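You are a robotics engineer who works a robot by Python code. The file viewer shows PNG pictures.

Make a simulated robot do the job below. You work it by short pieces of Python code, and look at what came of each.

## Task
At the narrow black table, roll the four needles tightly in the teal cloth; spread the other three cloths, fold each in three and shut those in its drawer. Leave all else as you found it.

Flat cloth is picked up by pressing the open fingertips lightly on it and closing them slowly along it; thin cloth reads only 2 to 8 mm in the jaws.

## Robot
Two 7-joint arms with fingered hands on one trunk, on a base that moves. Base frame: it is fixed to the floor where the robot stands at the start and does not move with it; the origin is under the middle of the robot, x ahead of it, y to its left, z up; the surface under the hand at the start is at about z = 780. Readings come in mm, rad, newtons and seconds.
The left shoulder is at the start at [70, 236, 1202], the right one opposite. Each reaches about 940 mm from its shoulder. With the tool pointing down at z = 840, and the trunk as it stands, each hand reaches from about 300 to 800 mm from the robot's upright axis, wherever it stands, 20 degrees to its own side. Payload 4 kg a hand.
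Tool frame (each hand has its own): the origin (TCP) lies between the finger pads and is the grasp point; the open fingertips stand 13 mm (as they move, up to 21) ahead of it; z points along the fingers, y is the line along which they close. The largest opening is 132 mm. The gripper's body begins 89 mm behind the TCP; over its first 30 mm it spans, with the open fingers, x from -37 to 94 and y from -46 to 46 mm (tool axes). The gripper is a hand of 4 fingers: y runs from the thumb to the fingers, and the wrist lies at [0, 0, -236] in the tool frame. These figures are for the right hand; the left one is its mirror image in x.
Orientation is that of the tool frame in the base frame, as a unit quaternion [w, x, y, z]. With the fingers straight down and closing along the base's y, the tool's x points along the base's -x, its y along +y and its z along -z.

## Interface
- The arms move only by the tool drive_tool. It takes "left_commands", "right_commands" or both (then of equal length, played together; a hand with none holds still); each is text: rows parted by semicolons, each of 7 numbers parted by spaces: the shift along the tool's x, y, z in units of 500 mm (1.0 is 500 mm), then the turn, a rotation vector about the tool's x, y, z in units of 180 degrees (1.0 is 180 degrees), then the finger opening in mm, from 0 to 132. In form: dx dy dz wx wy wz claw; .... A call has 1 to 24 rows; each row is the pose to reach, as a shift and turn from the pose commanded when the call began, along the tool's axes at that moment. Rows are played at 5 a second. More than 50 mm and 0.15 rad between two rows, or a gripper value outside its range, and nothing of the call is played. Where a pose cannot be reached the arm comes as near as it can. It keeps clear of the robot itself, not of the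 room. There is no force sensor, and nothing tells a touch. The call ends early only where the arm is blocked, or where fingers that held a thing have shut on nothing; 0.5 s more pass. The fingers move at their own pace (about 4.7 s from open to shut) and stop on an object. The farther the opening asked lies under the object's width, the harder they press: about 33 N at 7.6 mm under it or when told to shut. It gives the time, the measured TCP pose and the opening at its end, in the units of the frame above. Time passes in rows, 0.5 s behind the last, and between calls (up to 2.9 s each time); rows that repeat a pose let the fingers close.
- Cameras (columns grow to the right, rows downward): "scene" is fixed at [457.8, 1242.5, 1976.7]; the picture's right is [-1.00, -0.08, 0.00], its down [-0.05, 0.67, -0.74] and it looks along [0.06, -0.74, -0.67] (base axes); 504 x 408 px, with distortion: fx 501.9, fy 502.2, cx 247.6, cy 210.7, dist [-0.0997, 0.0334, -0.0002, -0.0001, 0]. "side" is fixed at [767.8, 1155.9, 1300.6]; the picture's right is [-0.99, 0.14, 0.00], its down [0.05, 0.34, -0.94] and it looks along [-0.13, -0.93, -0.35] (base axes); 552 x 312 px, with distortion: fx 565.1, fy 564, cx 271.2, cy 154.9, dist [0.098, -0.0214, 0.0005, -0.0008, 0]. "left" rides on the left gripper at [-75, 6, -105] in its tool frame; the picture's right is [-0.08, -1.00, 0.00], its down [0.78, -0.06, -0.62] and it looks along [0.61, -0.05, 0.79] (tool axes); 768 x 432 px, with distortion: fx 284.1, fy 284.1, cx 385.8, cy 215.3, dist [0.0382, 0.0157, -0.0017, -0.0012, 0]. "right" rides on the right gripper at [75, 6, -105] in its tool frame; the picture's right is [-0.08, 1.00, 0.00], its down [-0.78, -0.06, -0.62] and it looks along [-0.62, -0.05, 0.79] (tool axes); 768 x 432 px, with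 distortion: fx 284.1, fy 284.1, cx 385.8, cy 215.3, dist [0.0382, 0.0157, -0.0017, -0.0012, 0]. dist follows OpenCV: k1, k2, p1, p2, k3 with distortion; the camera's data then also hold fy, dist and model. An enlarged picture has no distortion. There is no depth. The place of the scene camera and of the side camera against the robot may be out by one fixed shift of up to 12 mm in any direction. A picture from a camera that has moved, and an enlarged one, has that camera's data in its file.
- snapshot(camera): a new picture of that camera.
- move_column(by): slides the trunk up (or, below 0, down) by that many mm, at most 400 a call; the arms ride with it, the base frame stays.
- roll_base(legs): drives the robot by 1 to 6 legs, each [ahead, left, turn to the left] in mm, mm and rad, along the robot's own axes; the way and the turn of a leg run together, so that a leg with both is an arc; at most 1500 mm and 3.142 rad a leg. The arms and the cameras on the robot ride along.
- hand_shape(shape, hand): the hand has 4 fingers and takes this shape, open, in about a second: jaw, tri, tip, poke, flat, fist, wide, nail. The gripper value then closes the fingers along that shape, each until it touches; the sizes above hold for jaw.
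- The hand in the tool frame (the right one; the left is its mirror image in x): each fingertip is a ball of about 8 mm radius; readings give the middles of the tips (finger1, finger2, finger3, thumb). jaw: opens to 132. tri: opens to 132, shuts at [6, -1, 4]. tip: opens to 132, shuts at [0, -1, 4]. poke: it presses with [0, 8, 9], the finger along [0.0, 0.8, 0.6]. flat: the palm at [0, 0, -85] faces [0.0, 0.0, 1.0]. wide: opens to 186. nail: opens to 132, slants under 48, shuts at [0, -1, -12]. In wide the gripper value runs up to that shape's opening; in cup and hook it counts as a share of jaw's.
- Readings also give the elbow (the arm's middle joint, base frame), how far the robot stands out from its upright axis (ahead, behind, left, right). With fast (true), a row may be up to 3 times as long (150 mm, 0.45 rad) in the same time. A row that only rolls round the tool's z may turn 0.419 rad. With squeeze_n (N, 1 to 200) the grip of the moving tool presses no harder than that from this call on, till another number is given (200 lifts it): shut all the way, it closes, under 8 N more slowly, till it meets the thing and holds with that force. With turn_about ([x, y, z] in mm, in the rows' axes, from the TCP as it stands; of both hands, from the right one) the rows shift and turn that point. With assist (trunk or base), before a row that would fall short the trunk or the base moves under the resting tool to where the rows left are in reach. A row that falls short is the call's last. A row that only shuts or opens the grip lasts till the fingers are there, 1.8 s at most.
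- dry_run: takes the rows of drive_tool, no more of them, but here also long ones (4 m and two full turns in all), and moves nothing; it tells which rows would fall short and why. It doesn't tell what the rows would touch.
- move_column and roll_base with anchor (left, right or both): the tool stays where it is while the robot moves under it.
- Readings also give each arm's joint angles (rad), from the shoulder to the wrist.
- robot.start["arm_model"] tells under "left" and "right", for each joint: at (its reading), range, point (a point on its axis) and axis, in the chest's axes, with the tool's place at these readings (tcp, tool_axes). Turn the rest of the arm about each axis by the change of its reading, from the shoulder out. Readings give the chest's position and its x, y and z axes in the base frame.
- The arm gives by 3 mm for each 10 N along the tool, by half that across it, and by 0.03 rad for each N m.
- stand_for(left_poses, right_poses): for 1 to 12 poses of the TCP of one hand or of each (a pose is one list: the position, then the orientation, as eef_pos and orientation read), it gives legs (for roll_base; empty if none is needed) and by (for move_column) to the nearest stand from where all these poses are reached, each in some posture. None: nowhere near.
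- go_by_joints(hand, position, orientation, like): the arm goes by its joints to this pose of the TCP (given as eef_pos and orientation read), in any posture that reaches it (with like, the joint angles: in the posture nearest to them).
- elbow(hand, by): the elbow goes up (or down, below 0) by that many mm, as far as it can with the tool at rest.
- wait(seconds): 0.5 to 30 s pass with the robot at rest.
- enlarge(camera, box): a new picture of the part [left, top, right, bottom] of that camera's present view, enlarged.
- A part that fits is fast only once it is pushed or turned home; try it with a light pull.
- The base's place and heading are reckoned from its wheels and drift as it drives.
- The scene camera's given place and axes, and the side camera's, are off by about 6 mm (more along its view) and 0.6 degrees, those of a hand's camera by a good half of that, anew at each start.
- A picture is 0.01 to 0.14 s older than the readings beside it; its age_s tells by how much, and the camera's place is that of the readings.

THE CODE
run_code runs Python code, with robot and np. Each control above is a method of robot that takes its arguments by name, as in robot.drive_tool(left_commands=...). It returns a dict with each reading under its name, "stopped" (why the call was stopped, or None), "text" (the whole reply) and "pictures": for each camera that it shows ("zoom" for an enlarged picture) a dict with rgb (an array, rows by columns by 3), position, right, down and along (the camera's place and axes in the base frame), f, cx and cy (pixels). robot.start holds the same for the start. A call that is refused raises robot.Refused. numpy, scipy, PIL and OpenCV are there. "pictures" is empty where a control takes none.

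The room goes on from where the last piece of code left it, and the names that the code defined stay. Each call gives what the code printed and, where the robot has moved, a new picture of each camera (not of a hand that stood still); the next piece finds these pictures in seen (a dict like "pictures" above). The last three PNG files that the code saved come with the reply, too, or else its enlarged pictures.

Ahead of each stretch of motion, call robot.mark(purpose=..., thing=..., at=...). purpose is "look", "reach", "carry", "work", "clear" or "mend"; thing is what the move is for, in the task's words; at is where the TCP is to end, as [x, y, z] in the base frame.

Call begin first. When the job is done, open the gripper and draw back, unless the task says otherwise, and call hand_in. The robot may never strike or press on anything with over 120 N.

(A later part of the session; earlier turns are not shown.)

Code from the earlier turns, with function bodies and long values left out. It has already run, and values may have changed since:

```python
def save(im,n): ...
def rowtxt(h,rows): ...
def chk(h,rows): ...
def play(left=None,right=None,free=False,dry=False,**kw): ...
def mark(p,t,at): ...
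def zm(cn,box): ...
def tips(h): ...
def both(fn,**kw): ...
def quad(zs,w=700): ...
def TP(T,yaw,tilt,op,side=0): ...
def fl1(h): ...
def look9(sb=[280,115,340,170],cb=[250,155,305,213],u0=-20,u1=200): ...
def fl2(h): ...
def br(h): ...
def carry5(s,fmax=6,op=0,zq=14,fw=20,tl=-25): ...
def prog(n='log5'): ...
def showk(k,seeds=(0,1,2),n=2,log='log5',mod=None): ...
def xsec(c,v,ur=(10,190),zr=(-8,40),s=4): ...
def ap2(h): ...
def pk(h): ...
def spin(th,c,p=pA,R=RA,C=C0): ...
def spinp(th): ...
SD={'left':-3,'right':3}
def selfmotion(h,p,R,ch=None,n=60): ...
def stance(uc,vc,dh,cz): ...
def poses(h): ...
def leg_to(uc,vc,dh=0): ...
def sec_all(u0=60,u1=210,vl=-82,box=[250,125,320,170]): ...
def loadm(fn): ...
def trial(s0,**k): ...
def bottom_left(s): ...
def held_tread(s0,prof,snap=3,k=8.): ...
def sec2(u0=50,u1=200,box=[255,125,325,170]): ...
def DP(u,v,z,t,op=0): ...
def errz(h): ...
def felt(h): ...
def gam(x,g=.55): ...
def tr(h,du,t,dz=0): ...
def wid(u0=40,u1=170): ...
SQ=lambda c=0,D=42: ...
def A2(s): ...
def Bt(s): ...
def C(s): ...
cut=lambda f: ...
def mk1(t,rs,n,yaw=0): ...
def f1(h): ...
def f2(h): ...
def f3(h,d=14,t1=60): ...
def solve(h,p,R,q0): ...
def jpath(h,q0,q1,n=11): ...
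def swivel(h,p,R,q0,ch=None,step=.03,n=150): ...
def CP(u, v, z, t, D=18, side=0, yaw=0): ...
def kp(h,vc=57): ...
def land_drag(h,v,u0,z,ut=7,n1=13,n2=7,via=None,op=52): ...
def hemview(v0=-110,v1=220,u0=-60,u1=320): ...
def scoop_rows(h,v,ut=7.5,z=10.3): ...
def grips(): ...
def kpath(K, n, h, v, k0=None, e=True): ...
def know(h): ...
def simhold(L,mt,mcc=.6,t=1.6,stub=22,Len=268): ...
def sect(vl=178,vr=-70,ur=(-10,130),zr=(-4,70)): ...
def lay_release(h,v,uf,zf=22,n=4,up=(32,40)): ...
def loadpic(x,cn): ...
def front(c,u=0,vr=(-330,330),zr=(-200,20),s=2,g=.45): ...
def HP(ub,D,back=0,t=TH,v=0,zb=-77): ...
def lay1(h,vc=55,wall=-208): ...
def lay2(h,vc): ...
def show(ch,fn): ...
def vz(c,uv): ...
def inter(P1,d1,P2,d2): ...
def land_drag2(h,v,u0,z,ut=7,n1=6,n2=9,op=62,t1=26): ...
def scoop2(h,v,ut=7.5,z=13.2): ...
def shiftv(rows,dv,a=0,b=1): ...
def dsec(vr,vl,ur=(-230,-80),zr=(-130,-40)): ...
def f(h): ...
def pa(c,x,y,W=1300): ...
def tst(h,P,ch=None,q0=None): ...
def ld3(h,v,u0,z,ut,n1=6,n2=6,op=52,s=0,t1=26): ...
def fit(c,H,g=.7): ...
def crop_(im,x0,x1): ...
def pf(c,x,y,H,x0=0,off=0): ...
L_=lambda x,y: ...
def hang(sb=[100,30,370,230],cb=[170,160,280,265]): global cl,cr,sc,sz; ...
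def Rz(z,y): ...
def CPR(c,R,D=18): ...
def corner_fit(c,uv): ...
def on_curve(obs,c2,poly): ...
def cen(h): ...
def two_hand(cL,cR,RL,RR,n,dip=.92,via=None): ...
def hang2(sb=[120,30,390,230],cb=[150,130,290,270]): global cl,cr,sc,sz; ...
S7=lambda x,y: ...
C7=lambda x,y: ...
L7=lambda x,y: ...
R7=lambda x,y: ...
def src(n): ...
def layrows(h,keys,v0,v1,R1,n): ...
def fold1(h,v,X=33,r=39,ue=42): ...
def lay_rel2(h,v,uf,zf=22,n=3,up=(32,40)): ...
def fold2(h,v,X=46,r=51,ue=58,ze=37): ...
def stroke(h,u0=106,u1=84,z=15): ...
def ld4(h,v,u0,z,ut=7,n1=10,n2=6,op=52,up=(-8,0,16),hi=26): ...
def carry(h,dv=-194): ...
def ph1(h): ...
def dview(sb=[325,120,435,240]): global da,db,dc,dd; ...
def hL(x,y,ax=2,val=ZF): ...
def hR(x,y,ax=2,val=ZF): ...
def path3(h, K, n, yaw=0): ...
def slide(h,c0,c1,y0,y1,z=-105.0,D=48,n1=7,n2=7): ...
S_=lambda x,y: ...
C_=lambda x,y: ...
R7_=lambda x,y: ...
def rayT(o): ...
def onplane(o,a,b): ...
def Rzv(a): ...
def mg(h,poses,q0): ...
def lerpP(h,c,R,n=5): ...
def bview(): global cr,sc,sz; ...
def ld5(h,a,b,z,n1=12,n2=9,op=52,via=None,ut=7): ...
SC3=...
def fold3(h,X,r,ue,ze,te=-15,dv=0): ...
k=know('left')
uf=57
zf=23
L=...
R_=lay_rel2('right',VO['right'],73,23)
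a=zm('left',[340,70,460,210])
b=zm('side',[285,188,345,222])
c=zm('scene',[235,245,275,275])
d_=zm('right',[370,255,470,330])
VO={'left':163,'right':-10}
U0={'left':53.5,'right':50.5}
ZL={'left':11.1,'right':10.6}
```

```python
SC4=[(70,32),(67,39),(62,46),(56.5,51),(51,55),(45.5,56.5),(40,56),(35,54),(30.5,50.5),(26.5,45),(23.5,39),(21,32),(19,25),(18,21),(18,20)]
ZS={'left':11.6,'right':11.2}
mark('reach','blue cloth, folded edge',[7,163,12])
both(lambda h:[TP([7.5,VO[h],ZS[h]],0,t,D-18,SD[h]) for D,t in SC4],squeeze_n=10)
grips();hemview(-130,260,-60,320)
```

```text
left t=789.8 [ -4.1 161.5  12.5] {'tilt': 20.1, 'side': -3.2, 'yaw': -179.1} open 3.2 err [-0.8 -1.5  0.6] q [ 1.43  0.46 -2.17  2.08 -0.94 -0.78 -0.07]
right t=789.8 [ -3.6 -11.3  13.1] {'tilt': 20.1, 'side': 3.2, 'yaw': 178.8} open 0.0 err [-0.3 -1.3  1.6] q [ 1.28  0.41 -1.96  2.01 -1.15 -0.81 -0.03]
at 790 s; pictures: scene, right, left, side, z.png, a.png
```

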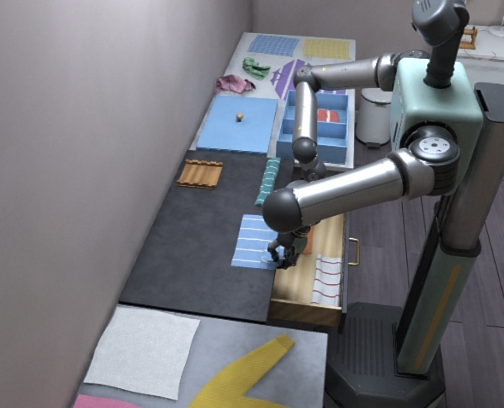

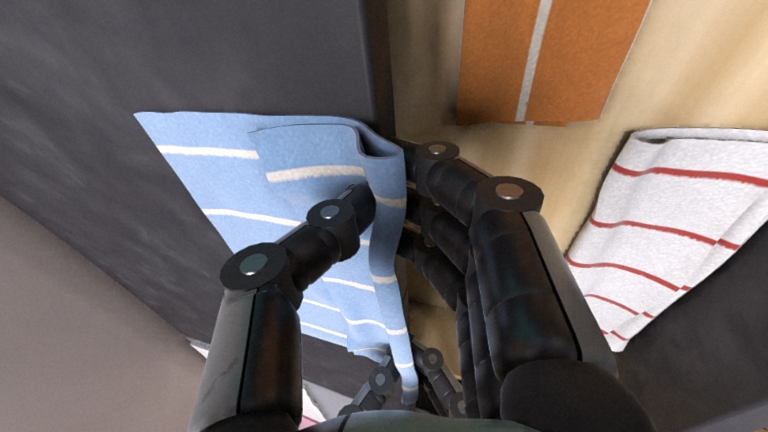

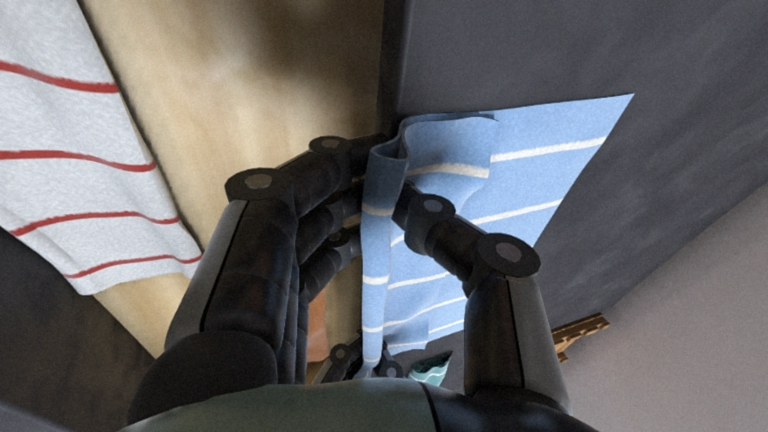

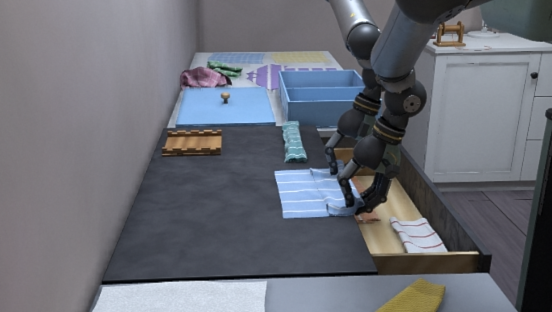

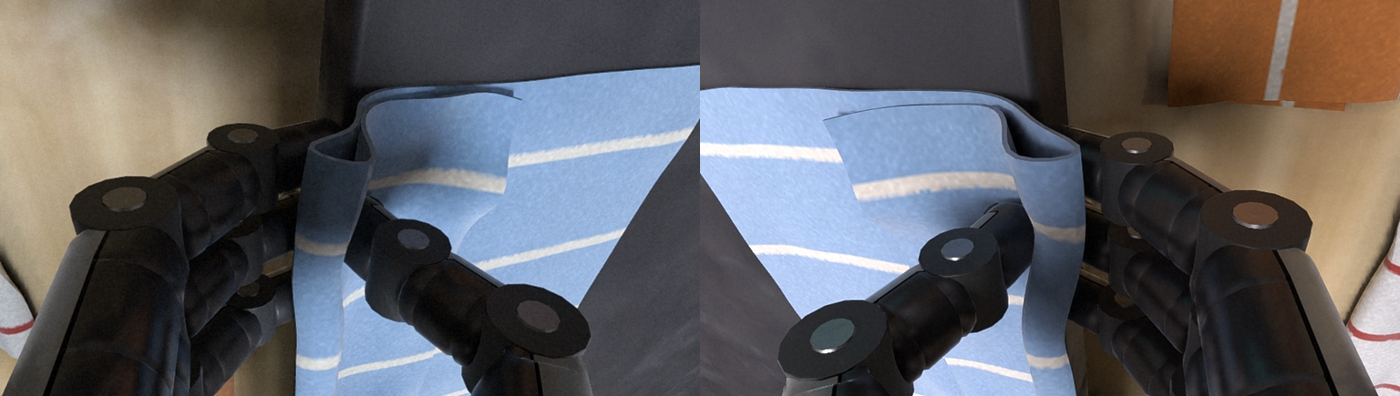

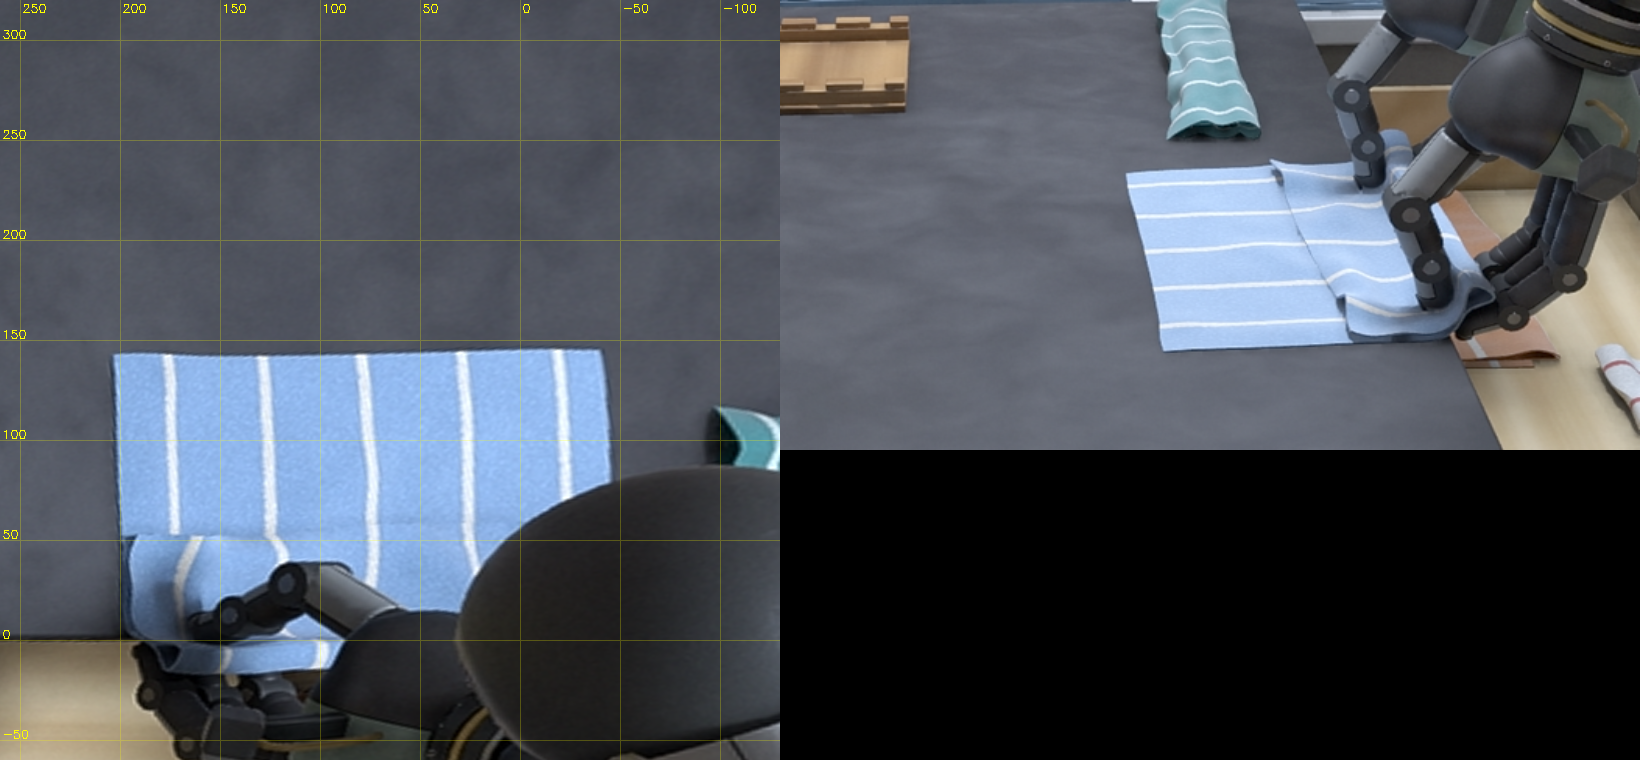

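```python
mark('work','fold the blue cloth in three',[56,163,41])
play(left=fold2('left',VO['left'],X=43,r=49,ue=55,ze=37),right=fold2('right',VO['right'],X=45,r=50.5,ue=56,ze=37),squeeze_n=10)
sect(200,-46,ur=(-10,130));grips()
```

```text
left t=793.3 [ 55.7 161.8  41.4] {'tilt': -15.2, 'side': -3.1, 'yaw': 179.2} open 1.1 err [ 0.5 -1.5 -0.2] q [ 1.52  0.35 -2.05  1.48 -1.14  0.25 -0.44]
right t=793.3 [ 56.7 -10.6  42.1] {'tilt': -15.0, 'side': 3.0, 'yaw': -179.2} open 0.0 err [ 0.5 -0.4  0.5] q [ 1.46  0.27 -1.94  1.41 -1.22  0.21 -0.43]
at 793 s; pictures: scene, right, left, side, x.png, a.png, z.png
```

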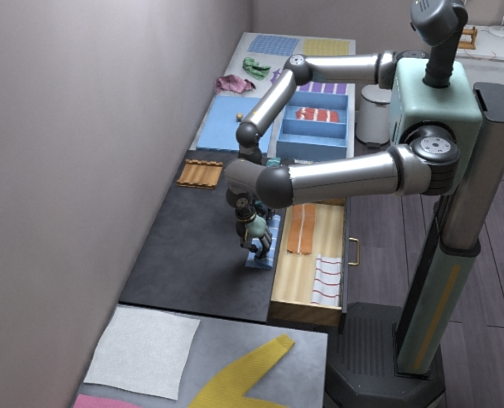

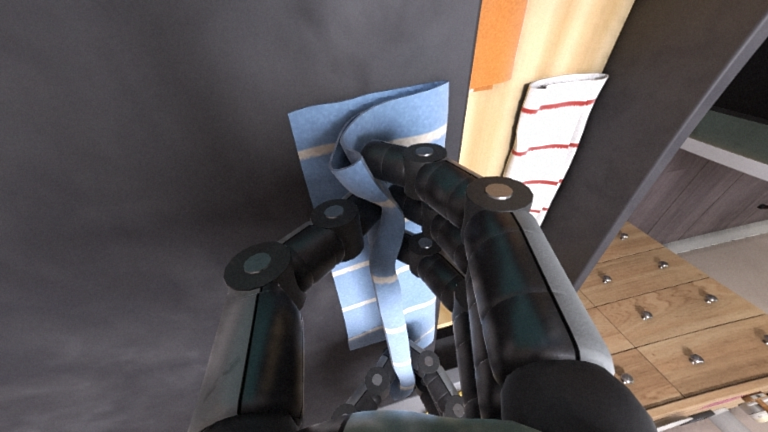

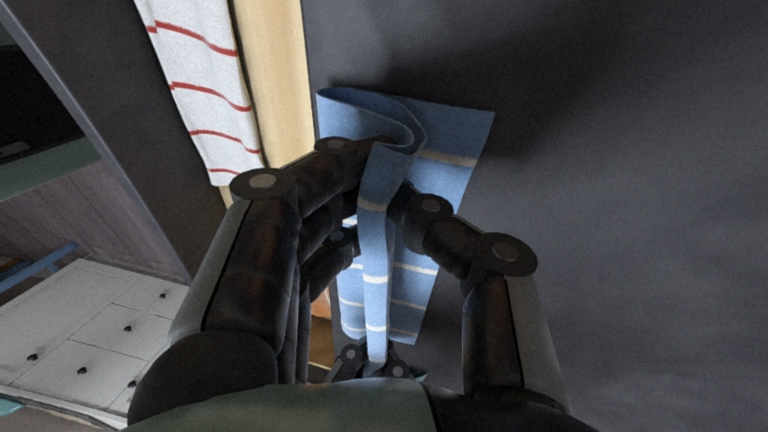

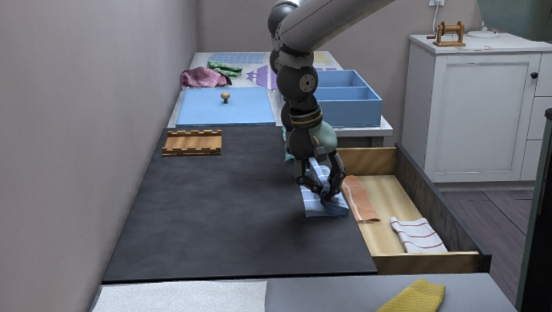

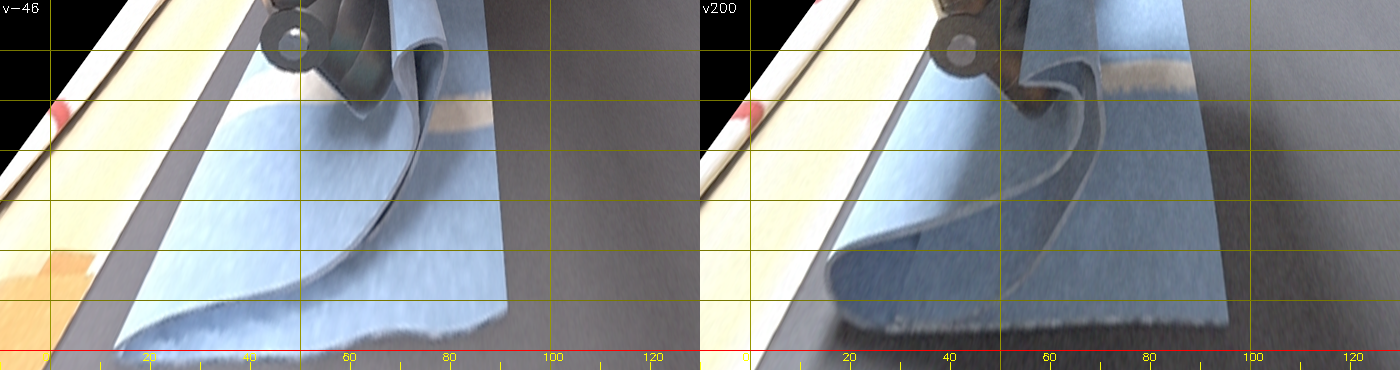

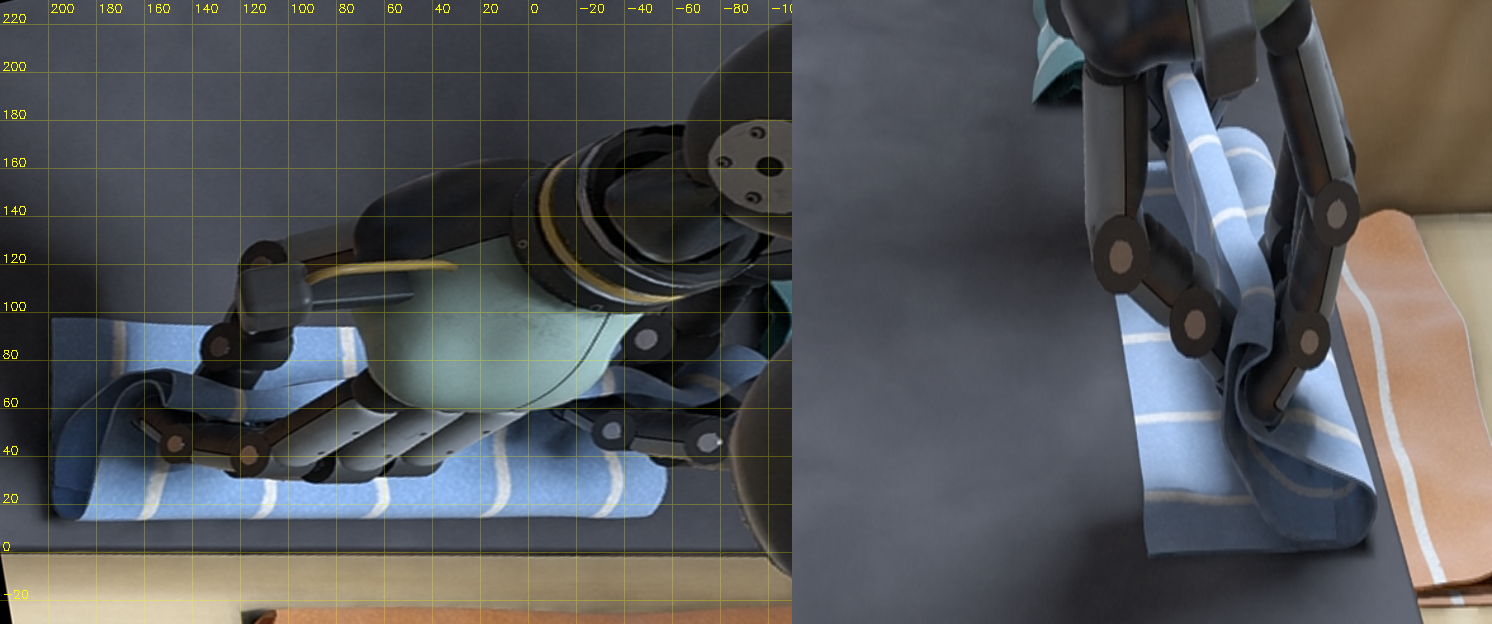

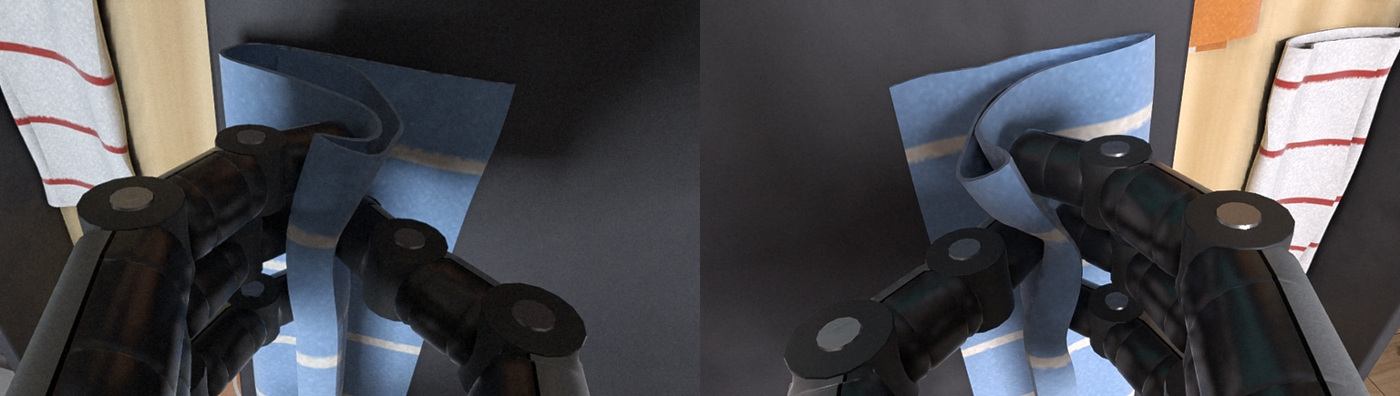

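```python
mark('work','fold the blue cloth in three',[100,163,69])
play(left=lay_rel2('left',VO['left'],67,25),right=lay_rel2('right',VO['right'],69,25))
sect(200,-46,ur=(-10,130))
a=zm('left',[230,35,450,135]);b=zm('right',[340,25,560,125]);c=zm('side',[285,185,355,225]);save(quad([a,b,c],750),'b.png')
```

```text
left t=796.5 [ 97.9 161.2  70. ] {'tilt': -4.0, 'side': -3.3, 'yaw': 179.6} open 49.4 err [-0.4 -2.   0.4] q [ 1.58  0.39 -2.02  1.58 -1.1   0.09 -0.39]
right t=796.5 [100.9 -11.4  70.3] {'tilt': -4.0, 'side': 3.1, 'yaw': -179.9} open 47.5 err [ 0.6 -1.2  0.7] q [ 1.52  0.31 -1.92  1.49 -1.18  0.06 -0.39]
at 797 s; pictures: scene, right, left, side, x.png, a.png, b.png
```

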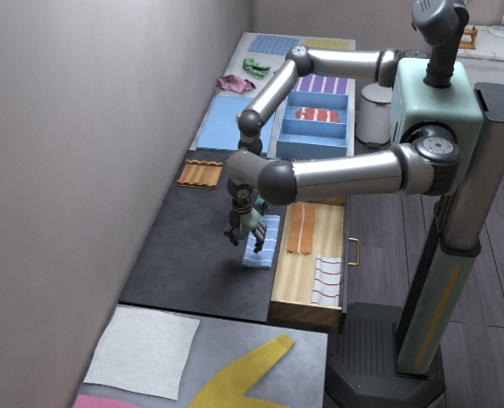

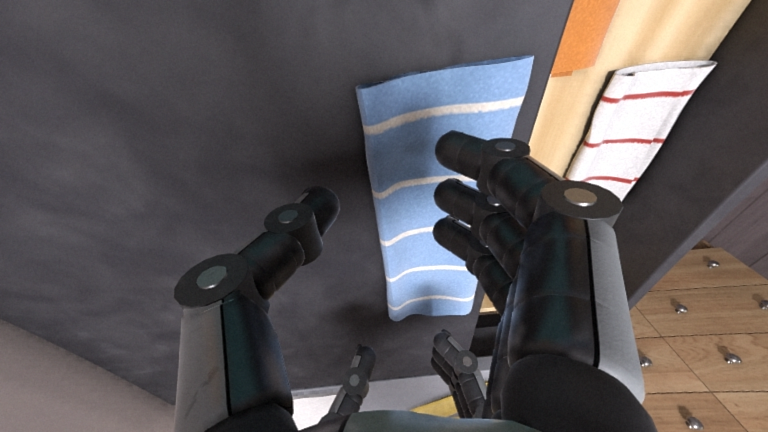

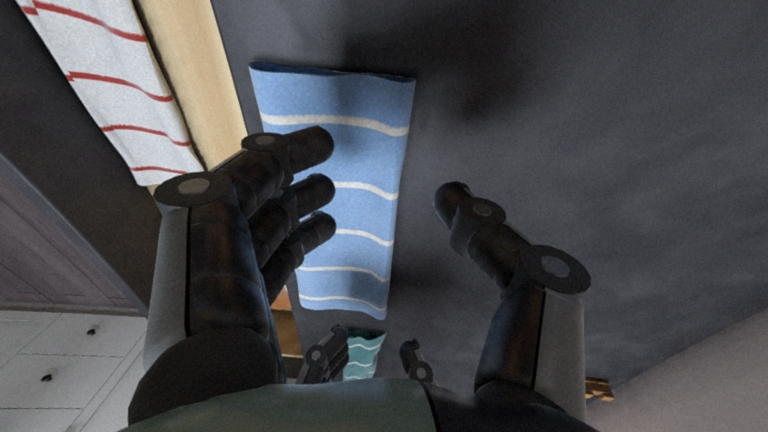

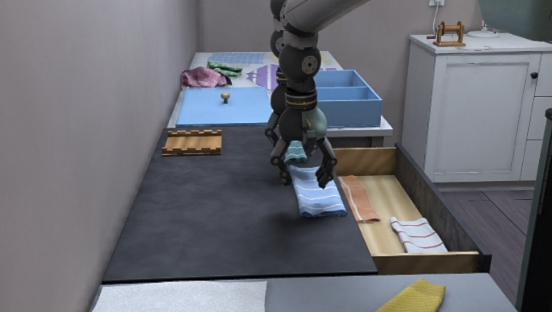

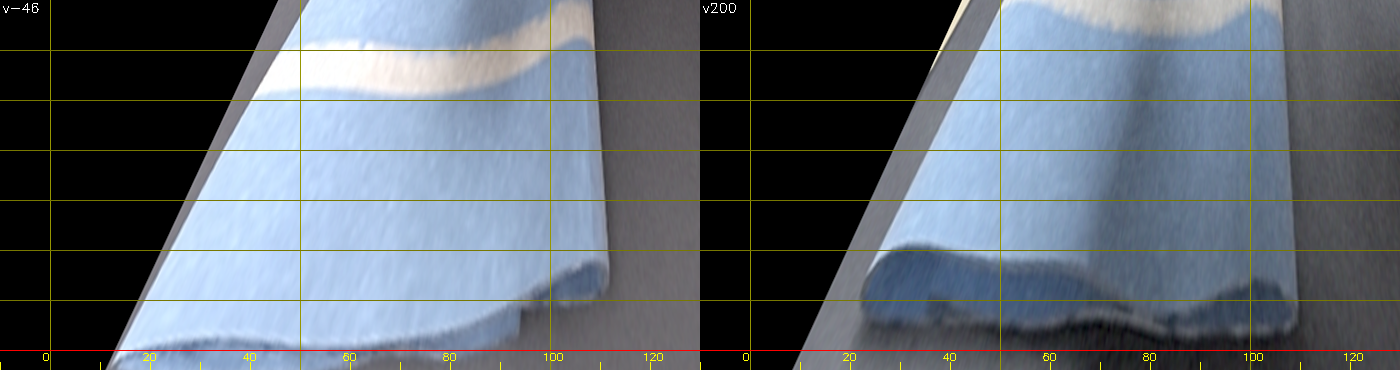

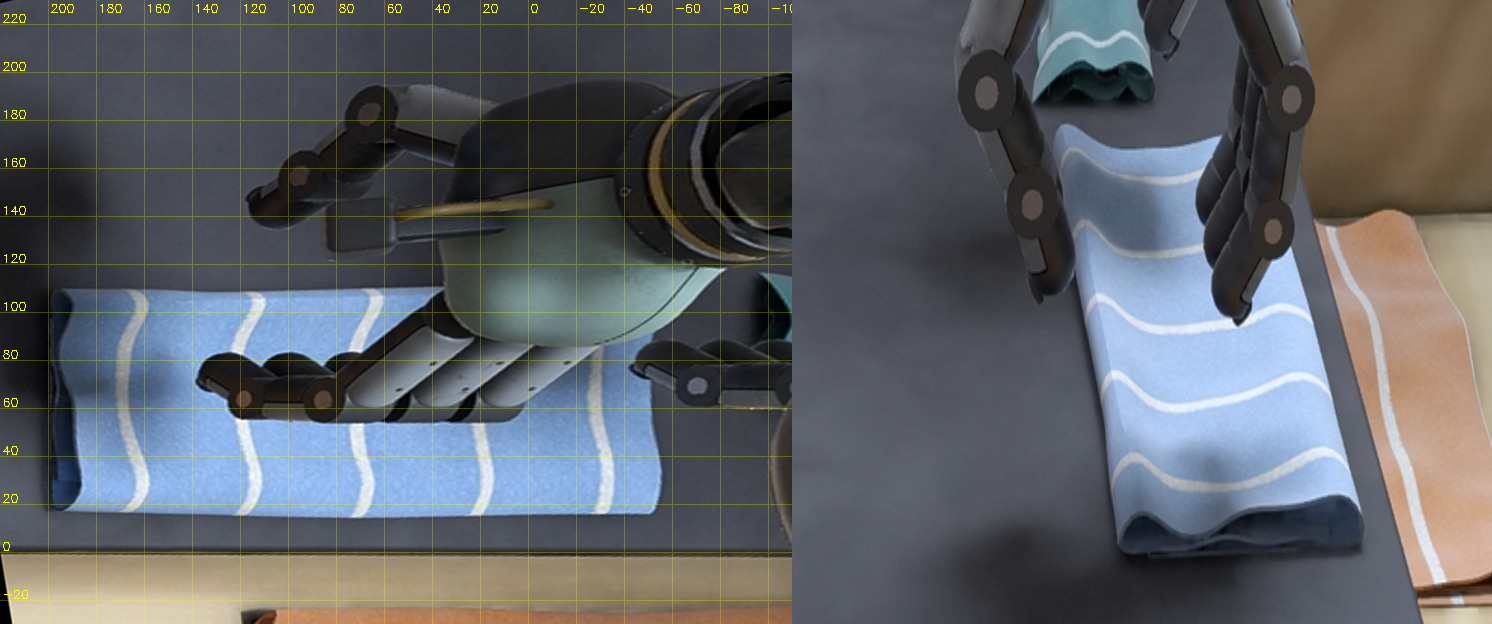

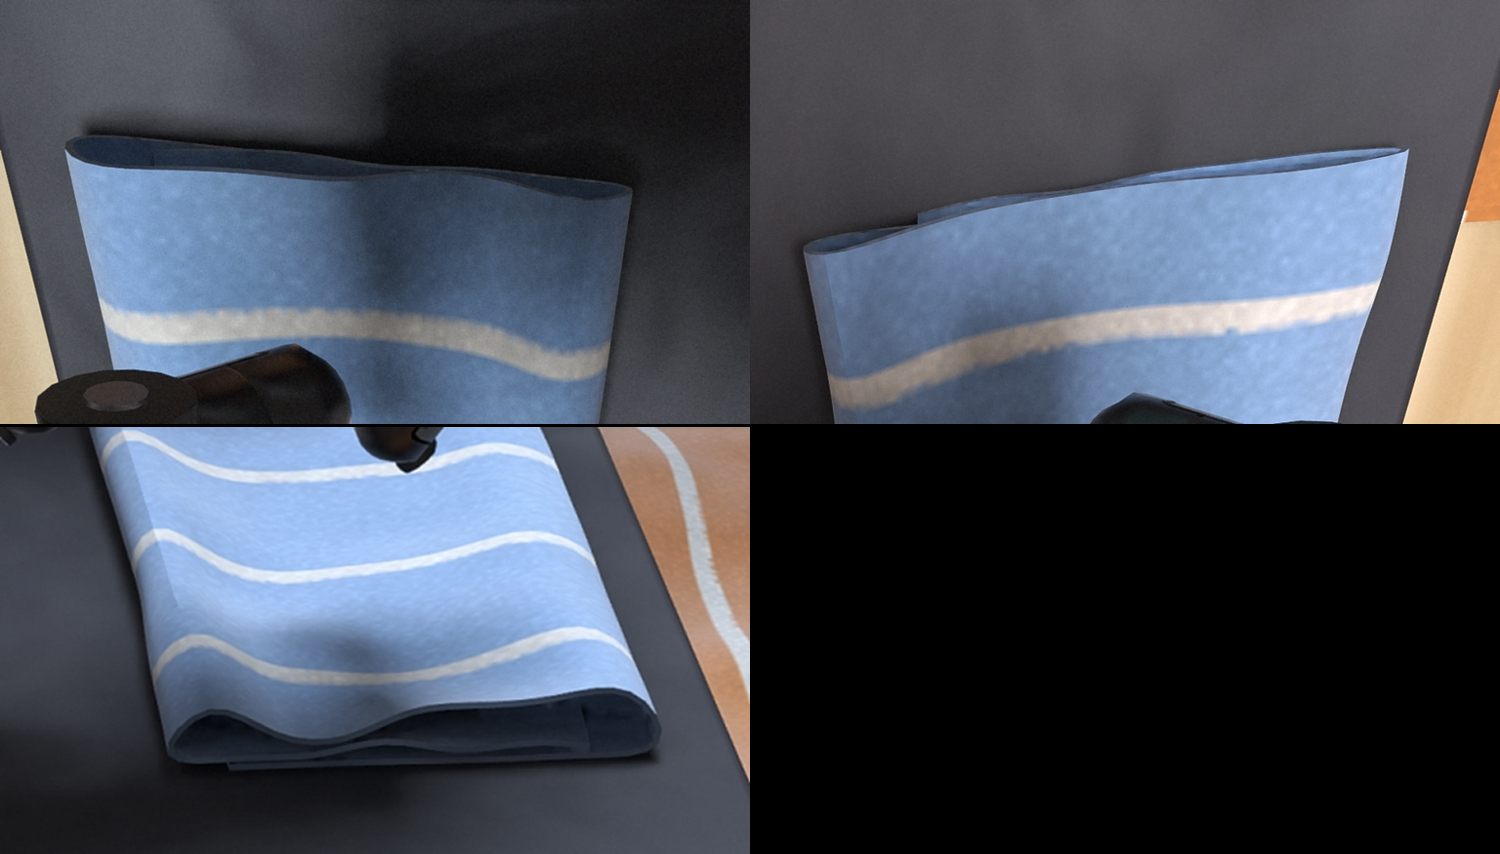

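```python
VO={'left':161,'right':-10};U0={'left':49.5,'right':49};ZL={'left':12.4,'right':11.9}
mark('reach','folded blue cloth',[7,161,12])
both(lambda h:ld3(h,VO[h],U0[h],ZL[h],7,n1=7,n2=7,s=SD[h]))
print(tips('left')[3],tips('right')[3])
hemview(-130,260,-60,320);grips()
```

```text
left t=800.0 [-27.8 158.5   0.5] {'tilt': 26.1, 'side': -3.2, 'yaw': -178.7} open 51.0 err [-0.7 -1.9  0.3] q [ 1.35  0.4  -2.22  2.12 -0.96 -1.    0.03]
right t=800.0 [-26.1 -10.7   1. ] {'tilt': 26.3, 'side': 3.1, 'yaw': 178.7} open 51.6 err [ 1.  -1.4  1.3] q [ 1.3   0.3  -2.13  2.06 -1.12 -0.98  0.15]
[  6.319 159.28   13.287] [  7.228 -10.929  13.693]
at 801 s; pictures: scene, right, left, side, a.png, z.png
```

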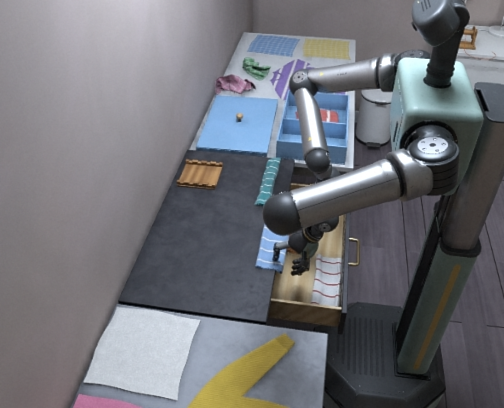

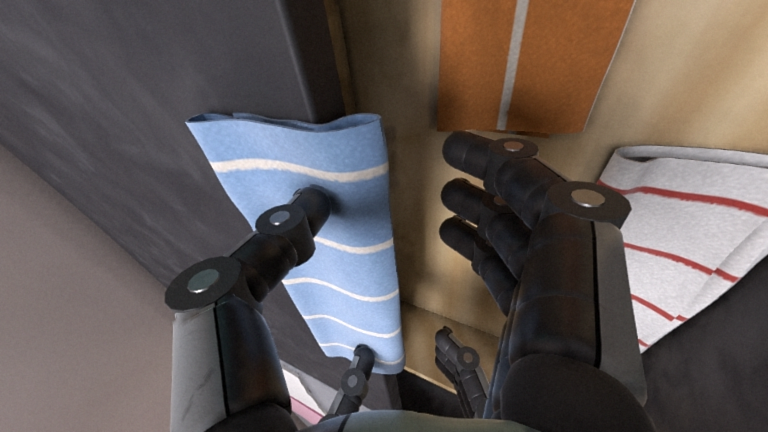

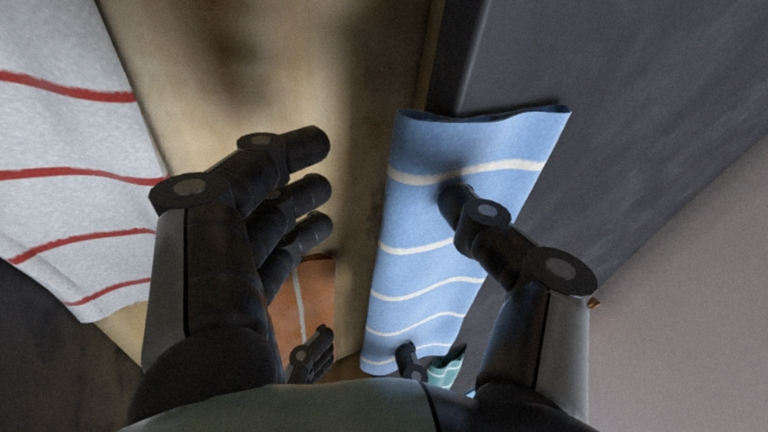

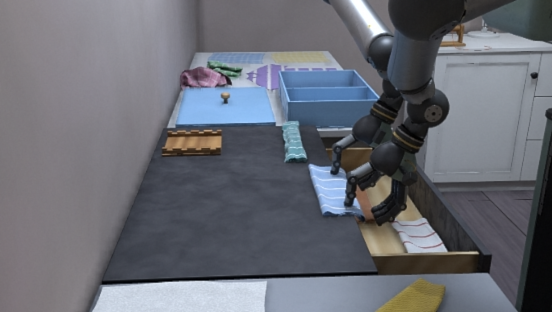

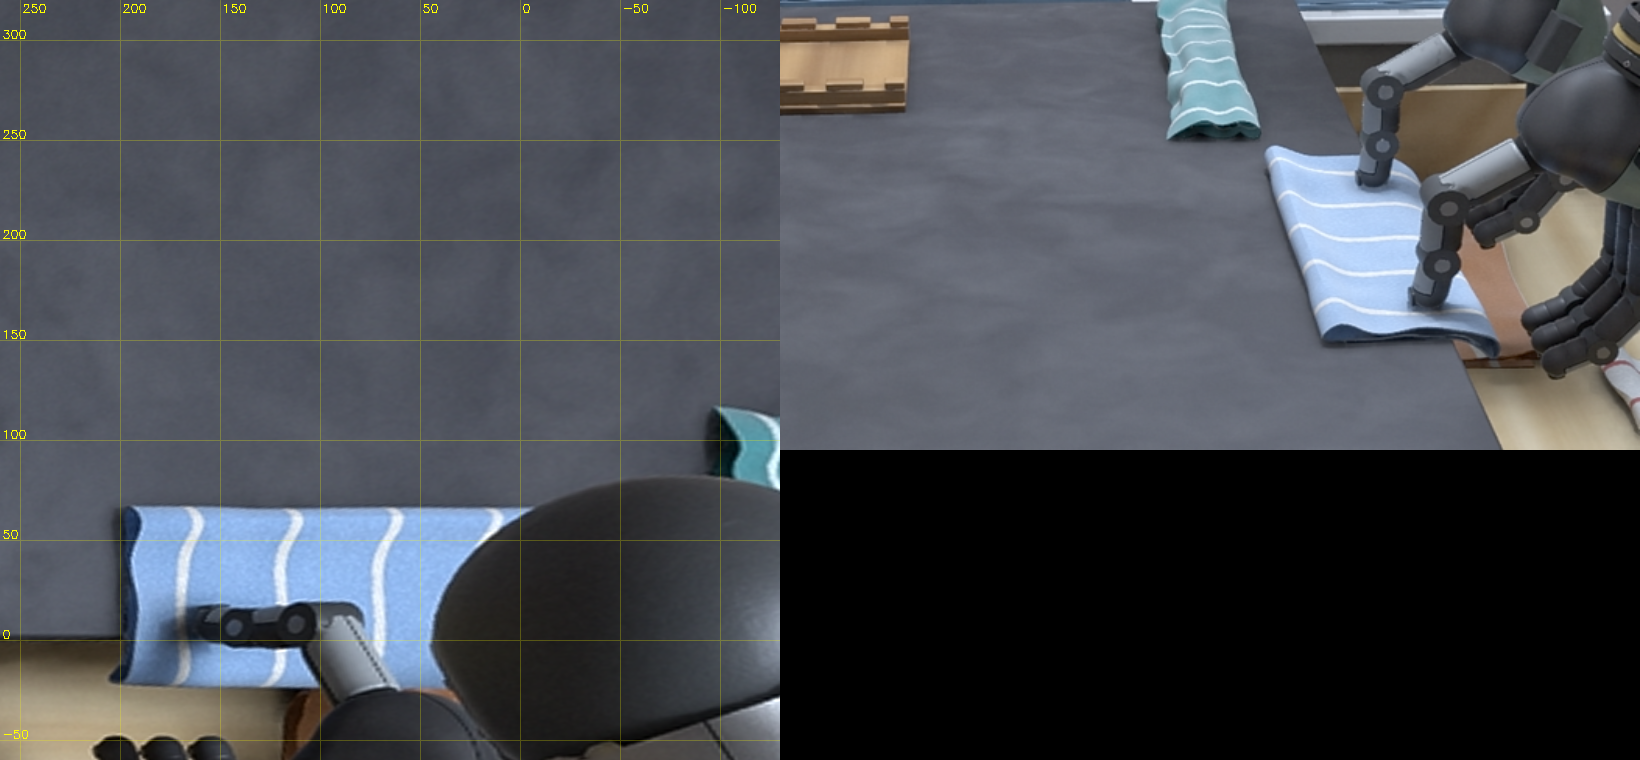

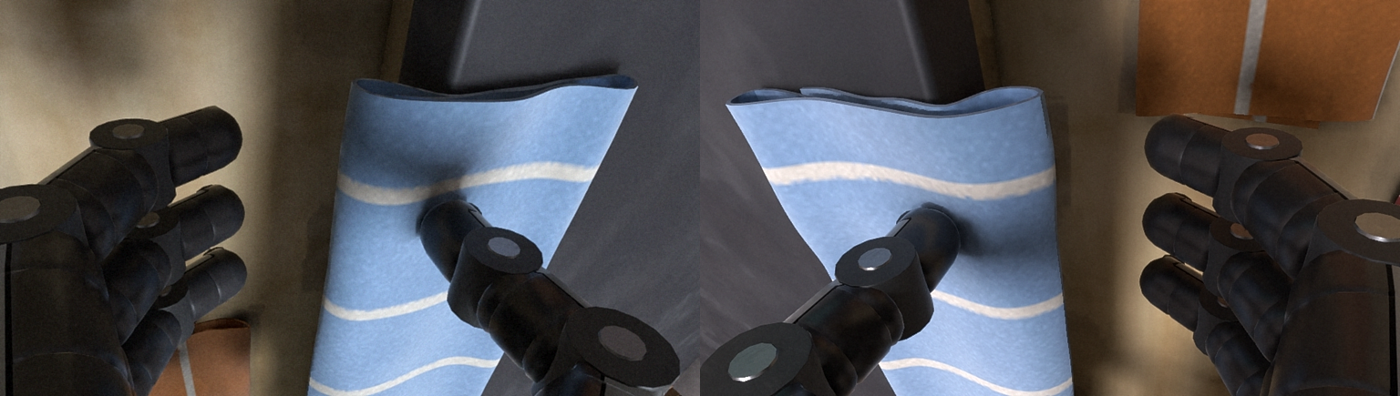

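```python
ZS={'left':12.8,'right':12.4}
mark('reach','folded blue cloth',[7,161,13])
both(lambda h:[TP([7.5,VO[h],ZS[h]],0,t,D-18,SD[h]) for D,t in SC3[:-1]],squeeze_n=10)
a=zm('left',[340,100,480,220]);b=zm('right',[300,95,440,215]);c=zm('side',[310,190,380,230]);d_=zm('scene',[250,245,300,280]);save(quad([a,b,c,d_],800),'b.png')
```

```text
left t=804.2 [ -3.6 159.8  13.8] {'tilt': 20.1, 'side': -2.9, 'yaw': -178.8} open 3.2 err [-0.4 -1.3  0.7] q [ 1.38  0.48 -2.11  2.08 -0.99 -0.79 -0.08]
right t=804.2 [ -2.8 -11.1  14.7] {'tilt': 20.3, 'side': 3.3, 'yaw': 178.8} open 0.0 err [ 0.5 -1.1  2. ] q [ 1.26  0.42 -1.94  2.01 -1.15 -0.82 -0.04]
at 804 s; pictures: scene, right, left, side, b.png
```

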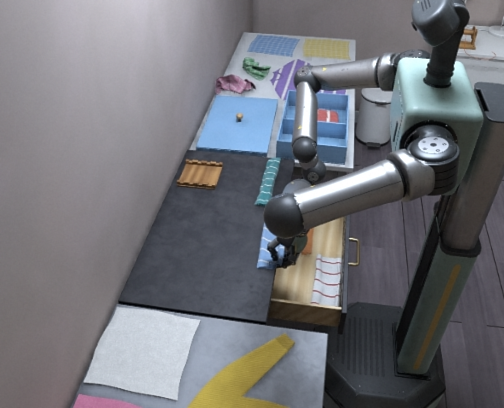

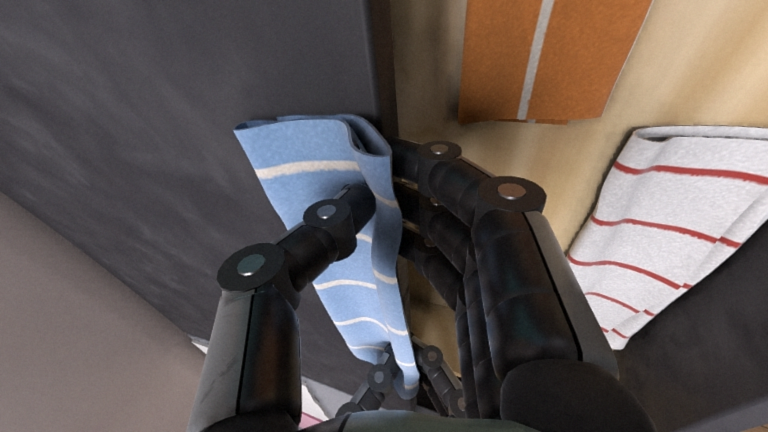

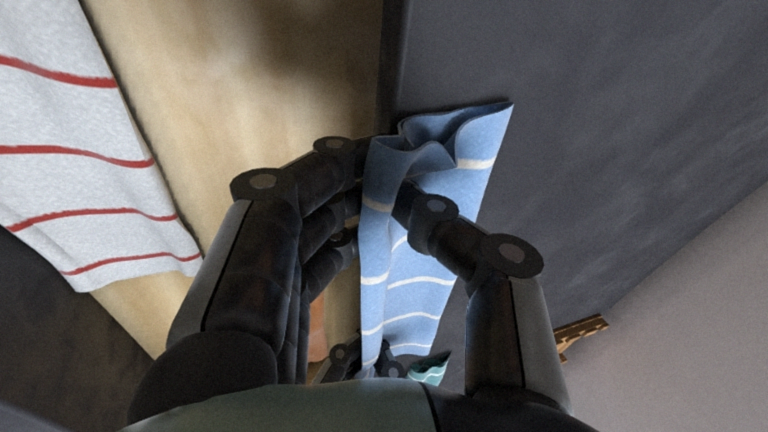

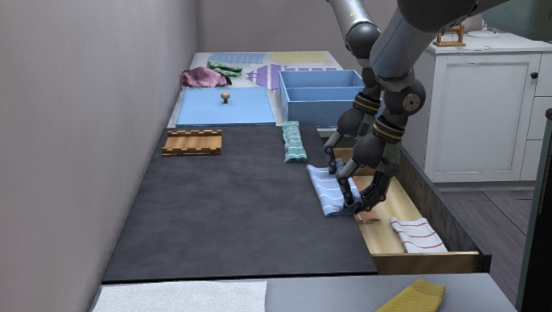

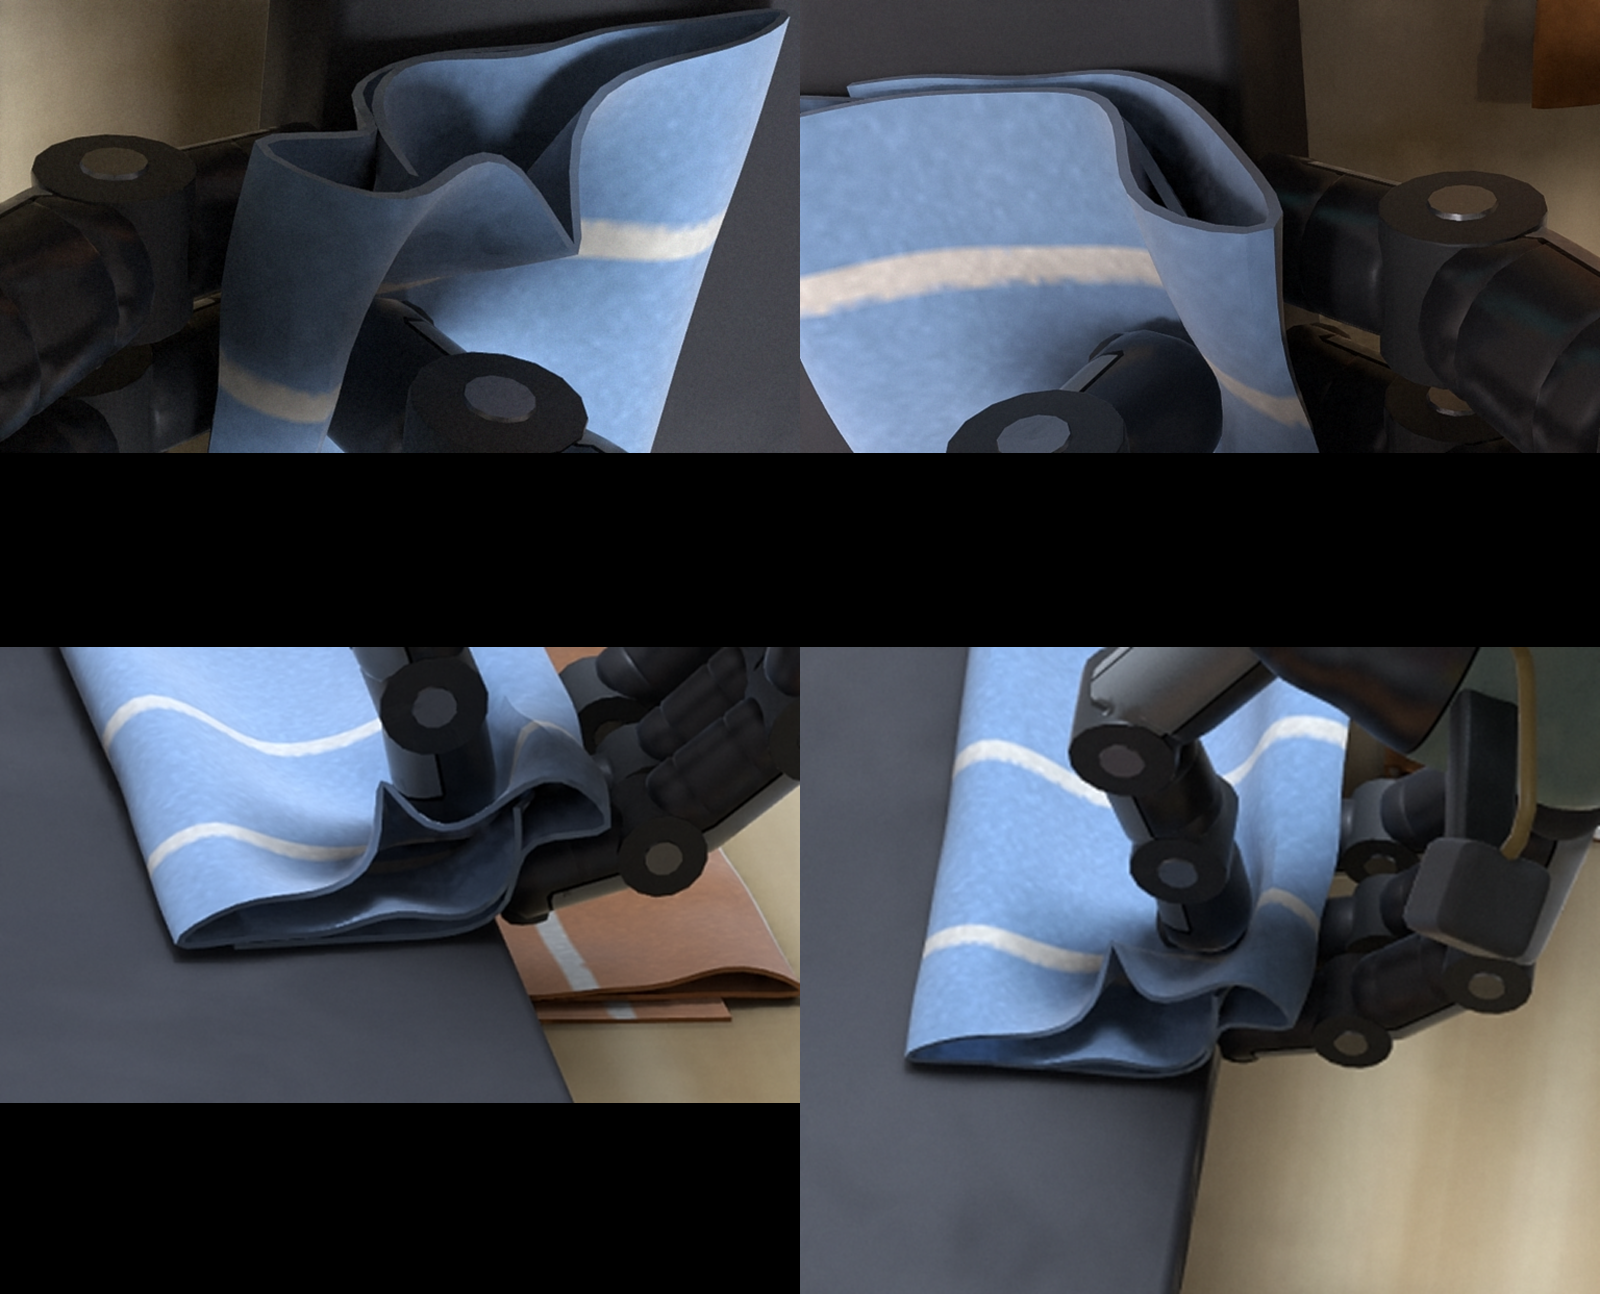

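```python
def carry2(h,dv=-211):
    a=kpath([know(h),(-14,18,17,18),(-55,28,11,18),(-112,26,-3,18),(-162,4,-21,18),(-181,-34,-33,18)],21,h,VO[h])
    return shiftv(a,dv,.22,.92)
L=carry2('left');R_=carry2('right');print(chk('left',L),chk('right',R_))
r=robot.dry_run(left_commands=rowtxt('left',L),right_commands=rowtxt('right',R_));print(r['text'][:300])
if 'every row' in r['text']:
    mark('carry','folded blue cloth',[-181,-50,-30])
    play(left=L,right=R_,squeeze_n=10);VD={h:VO[h]-211 for h in VO}
    dsec(-258,-11,ur=(-230,-80),zr=(-130,0));dview([340,130,450,240])
```

```text
[24.927  0.072] [24.935  0.072]
every row is in reach
left fingertips at the last pose, as now bent (base frame): [[257.0, -30.0, 765.0], [250.0, -52.0, 768.0], [253.0, -75.0, 769.0], [267.0, -54.0, 761.0]]
right fingertips at the last pose, as now bent (base frame): [[240.0, -246.0, 766.0], [240.0, -223.0, 768.0], [245.0, -201.0,
left t=808.9 [-180.1  -53.3  -29.6] {'tilt': -33.2, 'side': -3.1, 'yaw': 177.9} open 2.4 err [-0.7 -3.5  0.1] q [ 1.12 -0.13 -1.94  1.32 -1.17  0.22 -0.13]
right t=808.9 [-179.1 -223.5  -30.4] {'tilt': -32.8, 'side': 2.8, 'yaw': -177.9} open 0.0 err [ 0.3 -2.3 -0.7] q [ 1.22  0.85 -2.05  1.83 -1.2   0.08 -0.65]
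at 809 s; pictures: scene, right, left, side, x.png, a.png, b.png
```

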